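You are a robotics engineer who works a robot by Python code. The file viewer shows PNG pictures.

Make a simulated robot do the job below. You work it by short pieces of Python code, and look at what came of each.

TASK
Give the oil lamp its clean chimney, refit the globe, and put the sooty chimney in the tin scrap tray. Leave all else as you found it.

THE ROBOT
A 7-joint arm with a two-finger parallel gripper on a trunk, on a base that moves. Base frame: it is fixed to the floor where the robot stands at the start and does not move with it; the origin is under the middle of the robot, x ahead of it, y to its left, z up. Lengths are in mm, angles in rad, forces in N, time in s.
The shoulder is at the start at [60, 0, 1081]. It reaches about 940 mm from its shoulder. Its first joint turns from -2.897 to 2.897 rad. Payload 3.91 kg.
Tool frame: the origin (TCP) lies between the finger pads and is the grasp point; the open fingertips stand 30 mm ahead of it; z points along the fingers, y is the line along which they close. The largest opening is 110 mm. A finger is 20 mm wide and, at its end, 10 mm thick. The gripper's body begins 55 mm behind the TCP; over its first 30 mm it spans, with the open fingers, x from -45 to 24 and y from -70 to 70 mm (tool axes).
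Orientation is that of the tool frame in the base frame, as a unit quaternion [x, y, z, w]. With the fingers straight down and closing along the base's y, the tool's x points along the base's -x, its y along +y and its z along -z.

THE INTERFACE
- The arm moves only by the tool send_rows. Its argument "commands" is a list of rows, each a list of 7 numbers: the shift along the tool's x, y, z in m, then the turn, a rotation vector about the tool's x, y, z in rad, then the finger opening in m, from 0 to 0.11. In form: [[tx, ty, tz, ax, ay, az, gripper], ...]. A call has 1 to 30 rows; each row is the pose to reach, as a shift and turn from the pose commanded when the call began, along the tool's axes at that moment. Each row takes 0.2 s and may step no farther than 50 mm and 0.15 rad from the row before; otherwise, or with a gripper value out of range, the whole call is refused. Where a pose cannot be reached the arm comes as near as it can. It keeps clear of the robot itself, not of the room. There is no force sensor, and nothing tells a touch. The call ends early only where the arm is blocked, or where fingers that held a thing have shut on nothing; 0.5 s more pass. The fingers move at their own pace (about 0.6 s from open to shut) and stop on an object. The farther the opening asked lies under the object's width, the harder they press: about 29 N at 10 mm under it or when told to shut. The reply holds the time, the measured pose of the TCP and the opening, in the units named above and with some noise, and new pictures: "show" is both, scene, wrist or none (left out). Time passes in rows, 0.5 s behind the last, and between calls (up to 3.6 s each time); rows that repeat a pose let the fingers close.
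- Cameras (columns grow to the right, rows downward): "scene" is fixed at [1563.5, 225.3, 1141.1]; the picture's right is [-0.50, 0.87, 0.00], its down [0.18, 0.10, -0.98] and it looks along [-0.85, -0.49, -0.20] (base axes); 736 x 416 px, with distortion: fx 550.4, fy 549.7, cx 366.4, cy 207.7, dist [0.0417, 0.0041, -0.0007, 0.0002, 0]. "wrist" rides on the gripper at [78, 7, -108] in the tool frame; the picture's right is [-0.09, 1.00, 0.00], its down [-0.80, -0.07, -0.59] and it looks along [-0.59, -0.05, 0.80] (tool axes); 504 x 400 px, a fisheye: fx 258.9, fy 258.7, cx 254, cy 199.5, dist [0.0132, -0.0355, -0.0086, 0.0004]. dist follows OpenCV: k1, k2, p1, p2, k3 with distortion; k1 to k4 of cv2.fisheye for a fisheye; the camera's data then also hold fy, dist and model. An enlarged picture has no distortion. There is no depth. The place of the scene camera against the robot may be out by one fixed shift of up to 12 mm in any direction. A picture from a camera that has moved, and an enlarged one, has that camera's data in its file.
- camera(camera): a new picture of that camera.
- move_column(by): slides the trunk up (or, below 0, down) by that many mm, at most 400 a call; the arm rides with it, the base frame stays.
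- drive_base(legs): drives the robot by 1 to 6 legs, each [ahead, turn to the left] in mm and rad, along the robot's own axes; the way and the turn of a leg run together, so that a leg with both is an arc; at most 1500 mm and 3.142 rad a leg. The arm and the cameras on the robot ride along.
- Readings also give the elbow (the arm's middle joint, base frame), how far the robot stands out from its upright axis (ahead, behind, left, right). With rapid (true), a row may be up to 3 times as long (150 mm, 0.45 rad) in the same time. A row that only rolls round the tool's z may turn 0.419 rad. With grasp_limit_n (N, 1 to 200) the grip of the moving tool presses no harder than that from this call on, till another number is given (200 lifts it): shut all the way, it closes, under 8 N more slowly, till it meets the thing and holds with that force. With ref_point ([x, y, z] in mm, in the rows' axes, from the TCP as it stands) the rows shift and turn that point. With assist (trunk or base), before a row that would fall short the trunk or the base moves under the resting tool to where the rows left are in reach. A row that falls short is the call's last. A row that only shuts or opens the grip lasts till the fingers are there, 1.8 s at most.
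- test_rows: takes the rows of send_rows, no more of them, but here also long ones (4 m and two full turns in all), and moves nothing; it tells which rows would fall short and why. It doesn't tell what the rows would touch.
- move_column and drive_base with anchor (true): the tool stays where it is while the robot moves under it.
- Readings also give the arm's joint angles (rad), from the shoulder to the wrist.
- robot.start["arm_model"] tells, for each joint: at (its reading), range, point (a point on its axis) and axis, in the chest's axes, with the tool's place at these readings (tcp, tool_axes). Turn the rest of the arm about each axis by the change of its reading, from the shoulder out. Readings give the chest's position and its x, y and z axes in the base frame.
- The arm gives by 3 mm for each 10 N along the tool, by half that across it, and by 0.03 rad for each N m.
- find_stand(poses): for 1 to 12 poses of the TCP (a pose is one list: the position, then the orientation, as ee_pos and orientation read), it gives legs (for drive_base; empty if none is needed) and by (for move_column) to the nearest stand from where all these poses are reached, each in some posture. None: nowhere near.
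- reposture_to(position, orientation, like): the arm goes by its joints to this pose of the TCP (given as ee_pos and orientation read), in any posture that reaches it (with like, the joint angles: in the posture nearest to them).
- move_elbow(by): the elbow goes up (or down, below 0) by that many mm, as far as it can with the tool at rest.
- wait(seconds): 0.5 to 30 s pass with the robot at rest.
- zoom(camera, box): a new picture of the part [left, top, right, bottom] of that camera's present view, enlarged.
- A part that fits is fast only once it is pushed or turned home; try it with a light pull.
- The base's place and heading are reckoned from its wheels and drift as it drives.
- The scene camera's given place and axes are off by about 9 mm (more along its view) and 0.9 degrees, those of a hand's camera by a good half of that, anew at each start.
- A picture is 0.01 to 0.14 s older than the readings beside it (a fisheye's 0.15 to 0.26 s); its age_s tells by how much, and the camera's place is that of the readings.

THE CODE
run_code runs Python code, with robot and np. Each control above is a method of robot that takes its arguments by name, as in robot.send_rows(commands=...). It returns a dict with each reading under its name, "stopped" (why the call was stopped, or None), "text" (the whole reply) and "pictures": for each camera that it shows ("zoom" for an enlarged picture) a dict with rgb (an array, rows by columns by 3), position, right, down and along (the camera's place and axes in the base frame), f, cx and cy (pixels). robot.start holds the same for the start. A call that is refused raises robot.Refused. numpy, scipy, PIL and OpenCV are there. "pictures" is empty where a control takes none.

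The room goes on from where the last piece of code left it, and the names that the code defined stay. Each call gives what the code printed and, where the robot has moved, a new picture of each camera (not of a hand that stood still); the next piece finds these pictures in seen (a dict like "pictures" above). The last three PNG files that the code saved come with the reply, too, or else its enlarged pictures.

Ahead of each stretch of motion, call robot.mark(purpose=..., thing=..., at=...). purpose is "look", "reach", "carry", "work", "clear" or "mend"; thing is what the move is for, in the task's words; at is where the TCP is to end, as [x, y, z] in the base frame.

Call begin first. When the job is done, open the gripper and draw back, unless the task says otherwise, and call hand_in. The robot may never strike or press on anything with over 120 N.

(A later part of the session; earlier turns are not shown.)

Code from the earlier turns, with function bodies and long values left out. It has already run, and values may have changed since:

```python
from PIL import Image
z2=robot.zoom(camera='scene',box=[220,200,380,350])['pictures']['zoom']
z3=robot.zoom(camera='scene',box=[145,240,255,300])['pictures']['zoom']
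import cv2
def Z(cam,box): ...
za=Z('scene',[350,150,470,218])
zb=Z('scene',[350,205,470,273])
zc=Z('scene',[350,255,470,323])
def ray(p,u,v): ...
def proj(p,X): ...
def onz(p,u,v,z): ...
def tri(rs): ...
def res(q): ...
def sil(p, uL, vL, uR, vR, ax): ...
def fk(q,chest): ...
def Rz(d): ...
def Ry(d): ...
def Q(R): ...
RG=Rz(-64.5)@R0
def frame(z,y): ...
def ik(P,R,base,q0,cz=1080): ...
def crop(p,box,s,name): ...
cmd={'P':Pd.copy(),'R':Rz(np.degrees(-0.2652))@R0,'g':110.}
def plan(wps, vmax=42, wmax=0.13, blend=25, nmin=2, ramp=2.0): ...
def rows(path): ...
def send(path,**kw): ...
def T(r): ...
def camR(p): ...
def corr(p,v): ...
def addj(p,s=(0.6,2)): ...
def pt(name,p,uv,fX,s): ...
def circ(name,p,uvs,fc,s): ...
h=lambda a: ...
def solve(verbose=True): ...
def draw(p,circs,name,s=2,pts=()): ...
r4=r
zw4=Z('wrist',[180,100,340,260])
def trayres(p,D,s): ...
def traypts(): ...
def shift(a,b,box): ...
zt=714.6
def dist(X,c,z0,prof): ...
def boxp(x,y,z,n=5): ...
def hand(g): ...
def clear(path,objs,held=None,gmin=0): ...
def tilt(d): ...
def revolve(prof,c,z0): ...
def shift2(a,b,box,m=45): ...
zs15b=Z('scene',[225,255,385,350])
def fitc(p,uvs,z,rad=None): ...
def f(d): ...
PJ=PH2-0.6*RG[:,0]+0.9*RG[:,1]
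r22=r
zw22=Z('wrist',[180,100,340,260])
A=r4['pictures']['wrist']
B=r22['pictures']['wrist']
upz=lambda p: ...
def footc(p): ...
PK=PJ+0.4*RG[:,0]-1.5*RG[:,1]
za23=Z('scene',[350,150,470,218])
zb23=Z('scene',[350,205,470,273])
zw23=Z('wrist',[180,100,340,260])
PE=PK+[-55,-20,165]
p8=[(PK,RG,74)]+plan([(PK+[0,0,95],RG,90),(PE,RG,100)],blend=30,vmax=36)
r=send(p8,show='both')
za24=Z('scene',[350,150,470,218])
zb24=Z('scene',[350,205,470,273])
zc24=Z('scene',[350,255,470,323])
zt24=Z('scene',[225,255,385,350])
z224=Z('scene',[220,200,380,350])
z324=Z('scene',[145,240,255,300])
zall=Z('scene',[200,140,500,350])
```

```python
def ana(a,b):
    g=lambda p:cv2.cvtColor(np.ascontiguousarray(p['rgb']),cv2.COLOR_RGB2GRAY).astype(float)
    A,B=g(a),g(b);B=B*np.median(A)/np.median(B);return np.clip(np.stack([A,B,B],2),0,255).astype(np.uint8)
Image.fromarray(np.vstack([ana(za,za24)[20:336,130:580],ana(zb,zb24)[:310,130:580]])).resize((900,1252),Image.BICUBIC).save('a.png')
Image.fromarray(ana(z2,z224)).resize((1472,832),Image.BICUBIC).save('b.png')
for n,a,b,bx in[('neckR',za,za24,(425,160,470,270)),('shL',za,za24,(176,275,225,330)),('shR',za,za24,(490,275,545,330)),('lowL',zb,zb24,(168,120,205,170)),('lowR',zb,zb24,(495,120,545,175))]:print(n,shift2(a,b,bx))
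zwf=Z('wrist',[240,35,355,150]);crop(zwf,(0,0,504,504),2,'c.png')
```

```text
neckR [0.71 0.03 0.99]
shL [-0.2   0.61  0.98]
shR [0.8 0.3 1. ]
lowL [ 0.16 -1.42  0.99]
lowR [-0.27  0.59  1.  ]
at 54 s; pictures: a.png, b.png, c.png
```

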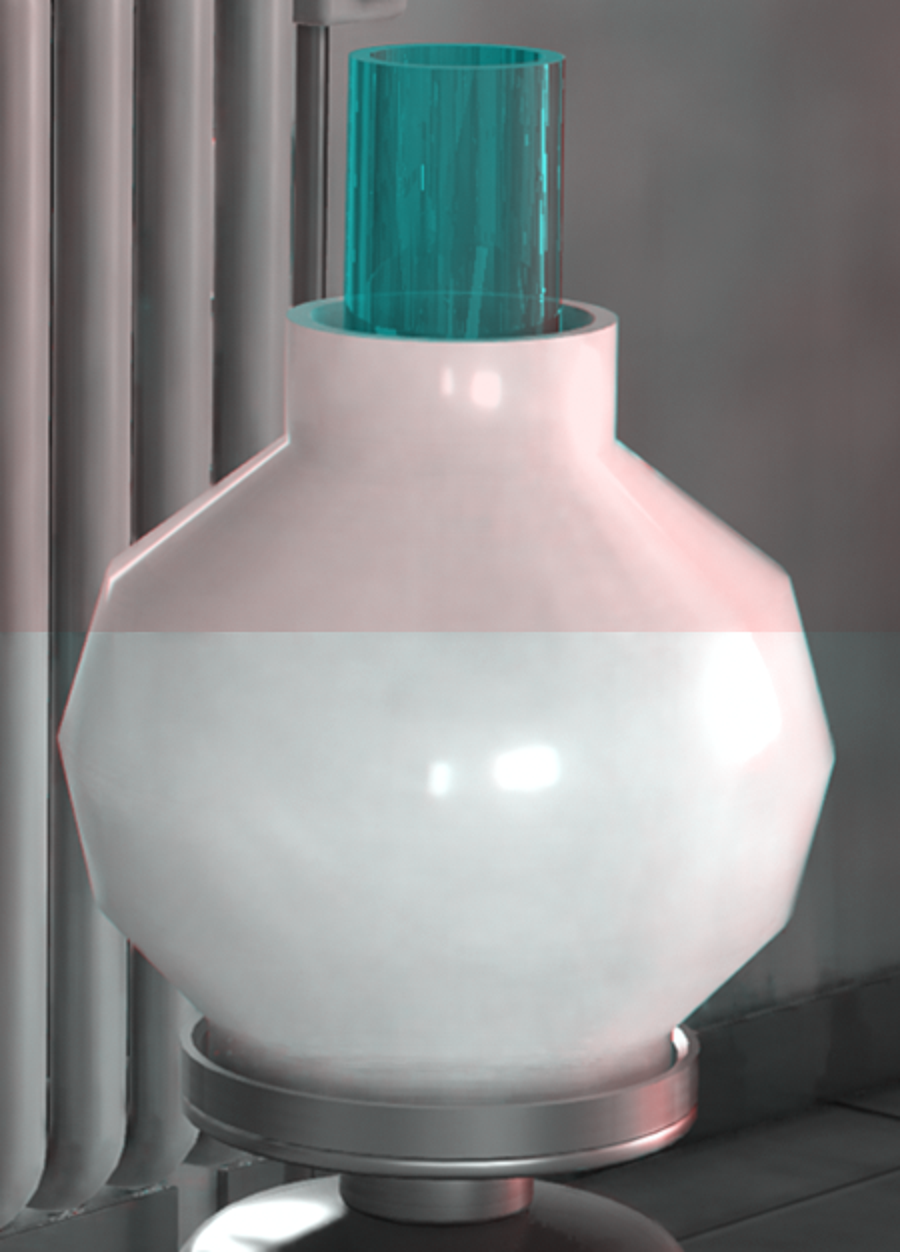

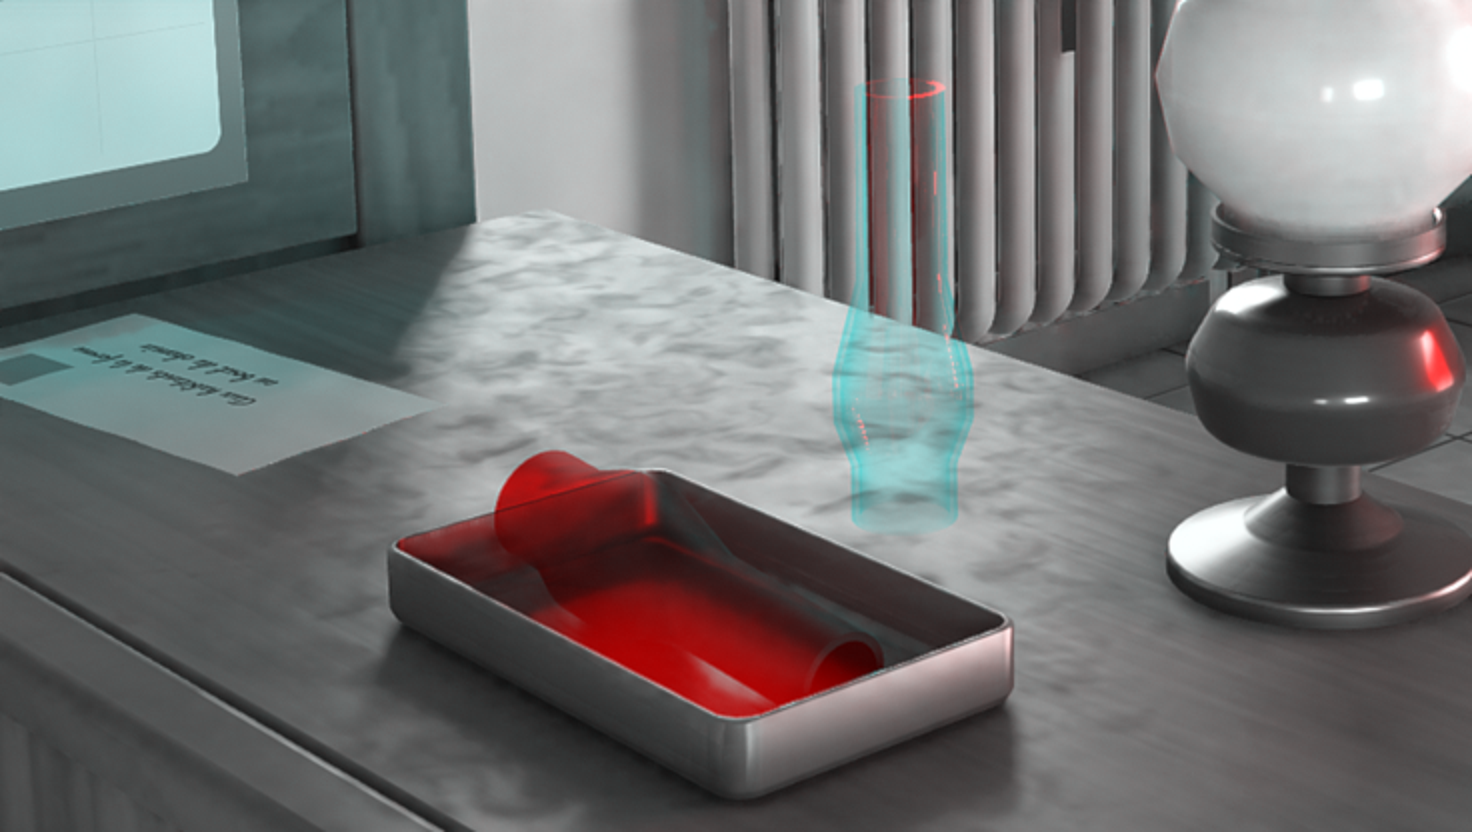

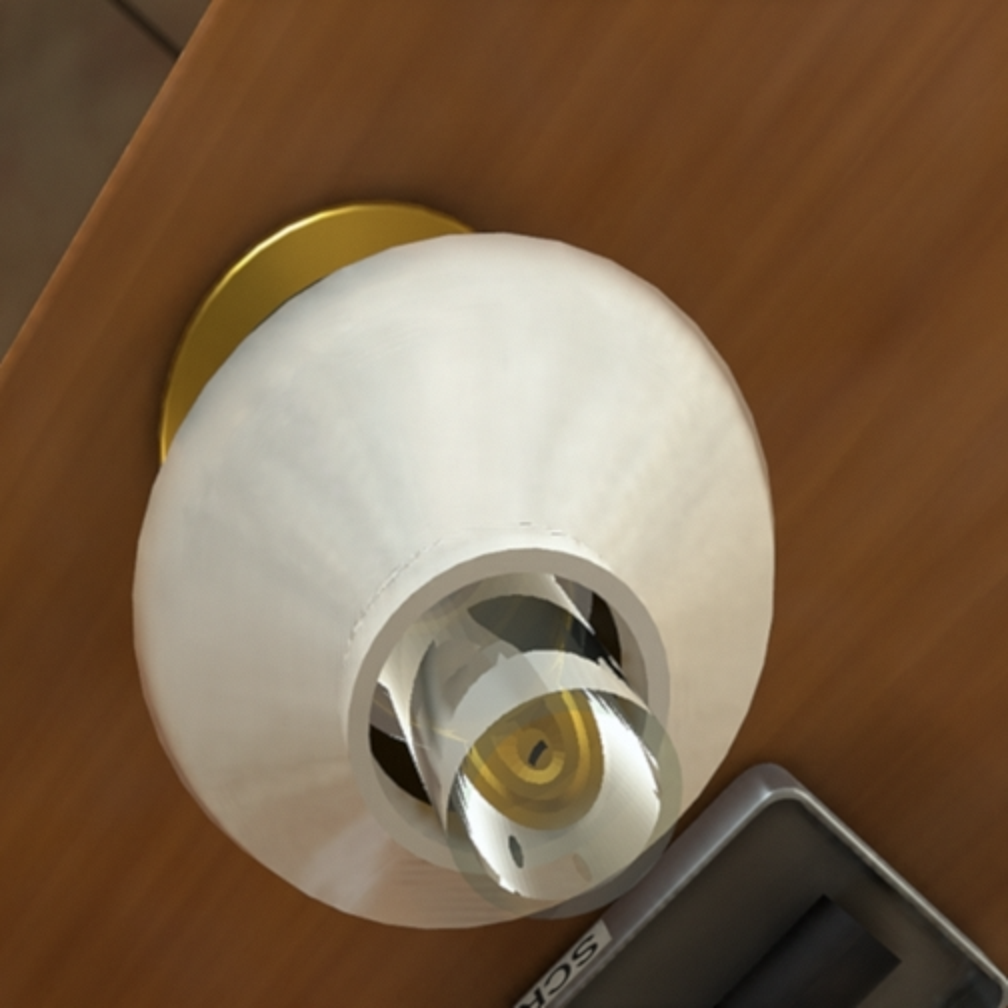

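Request:
hand_in()

```text
Handed in.
```

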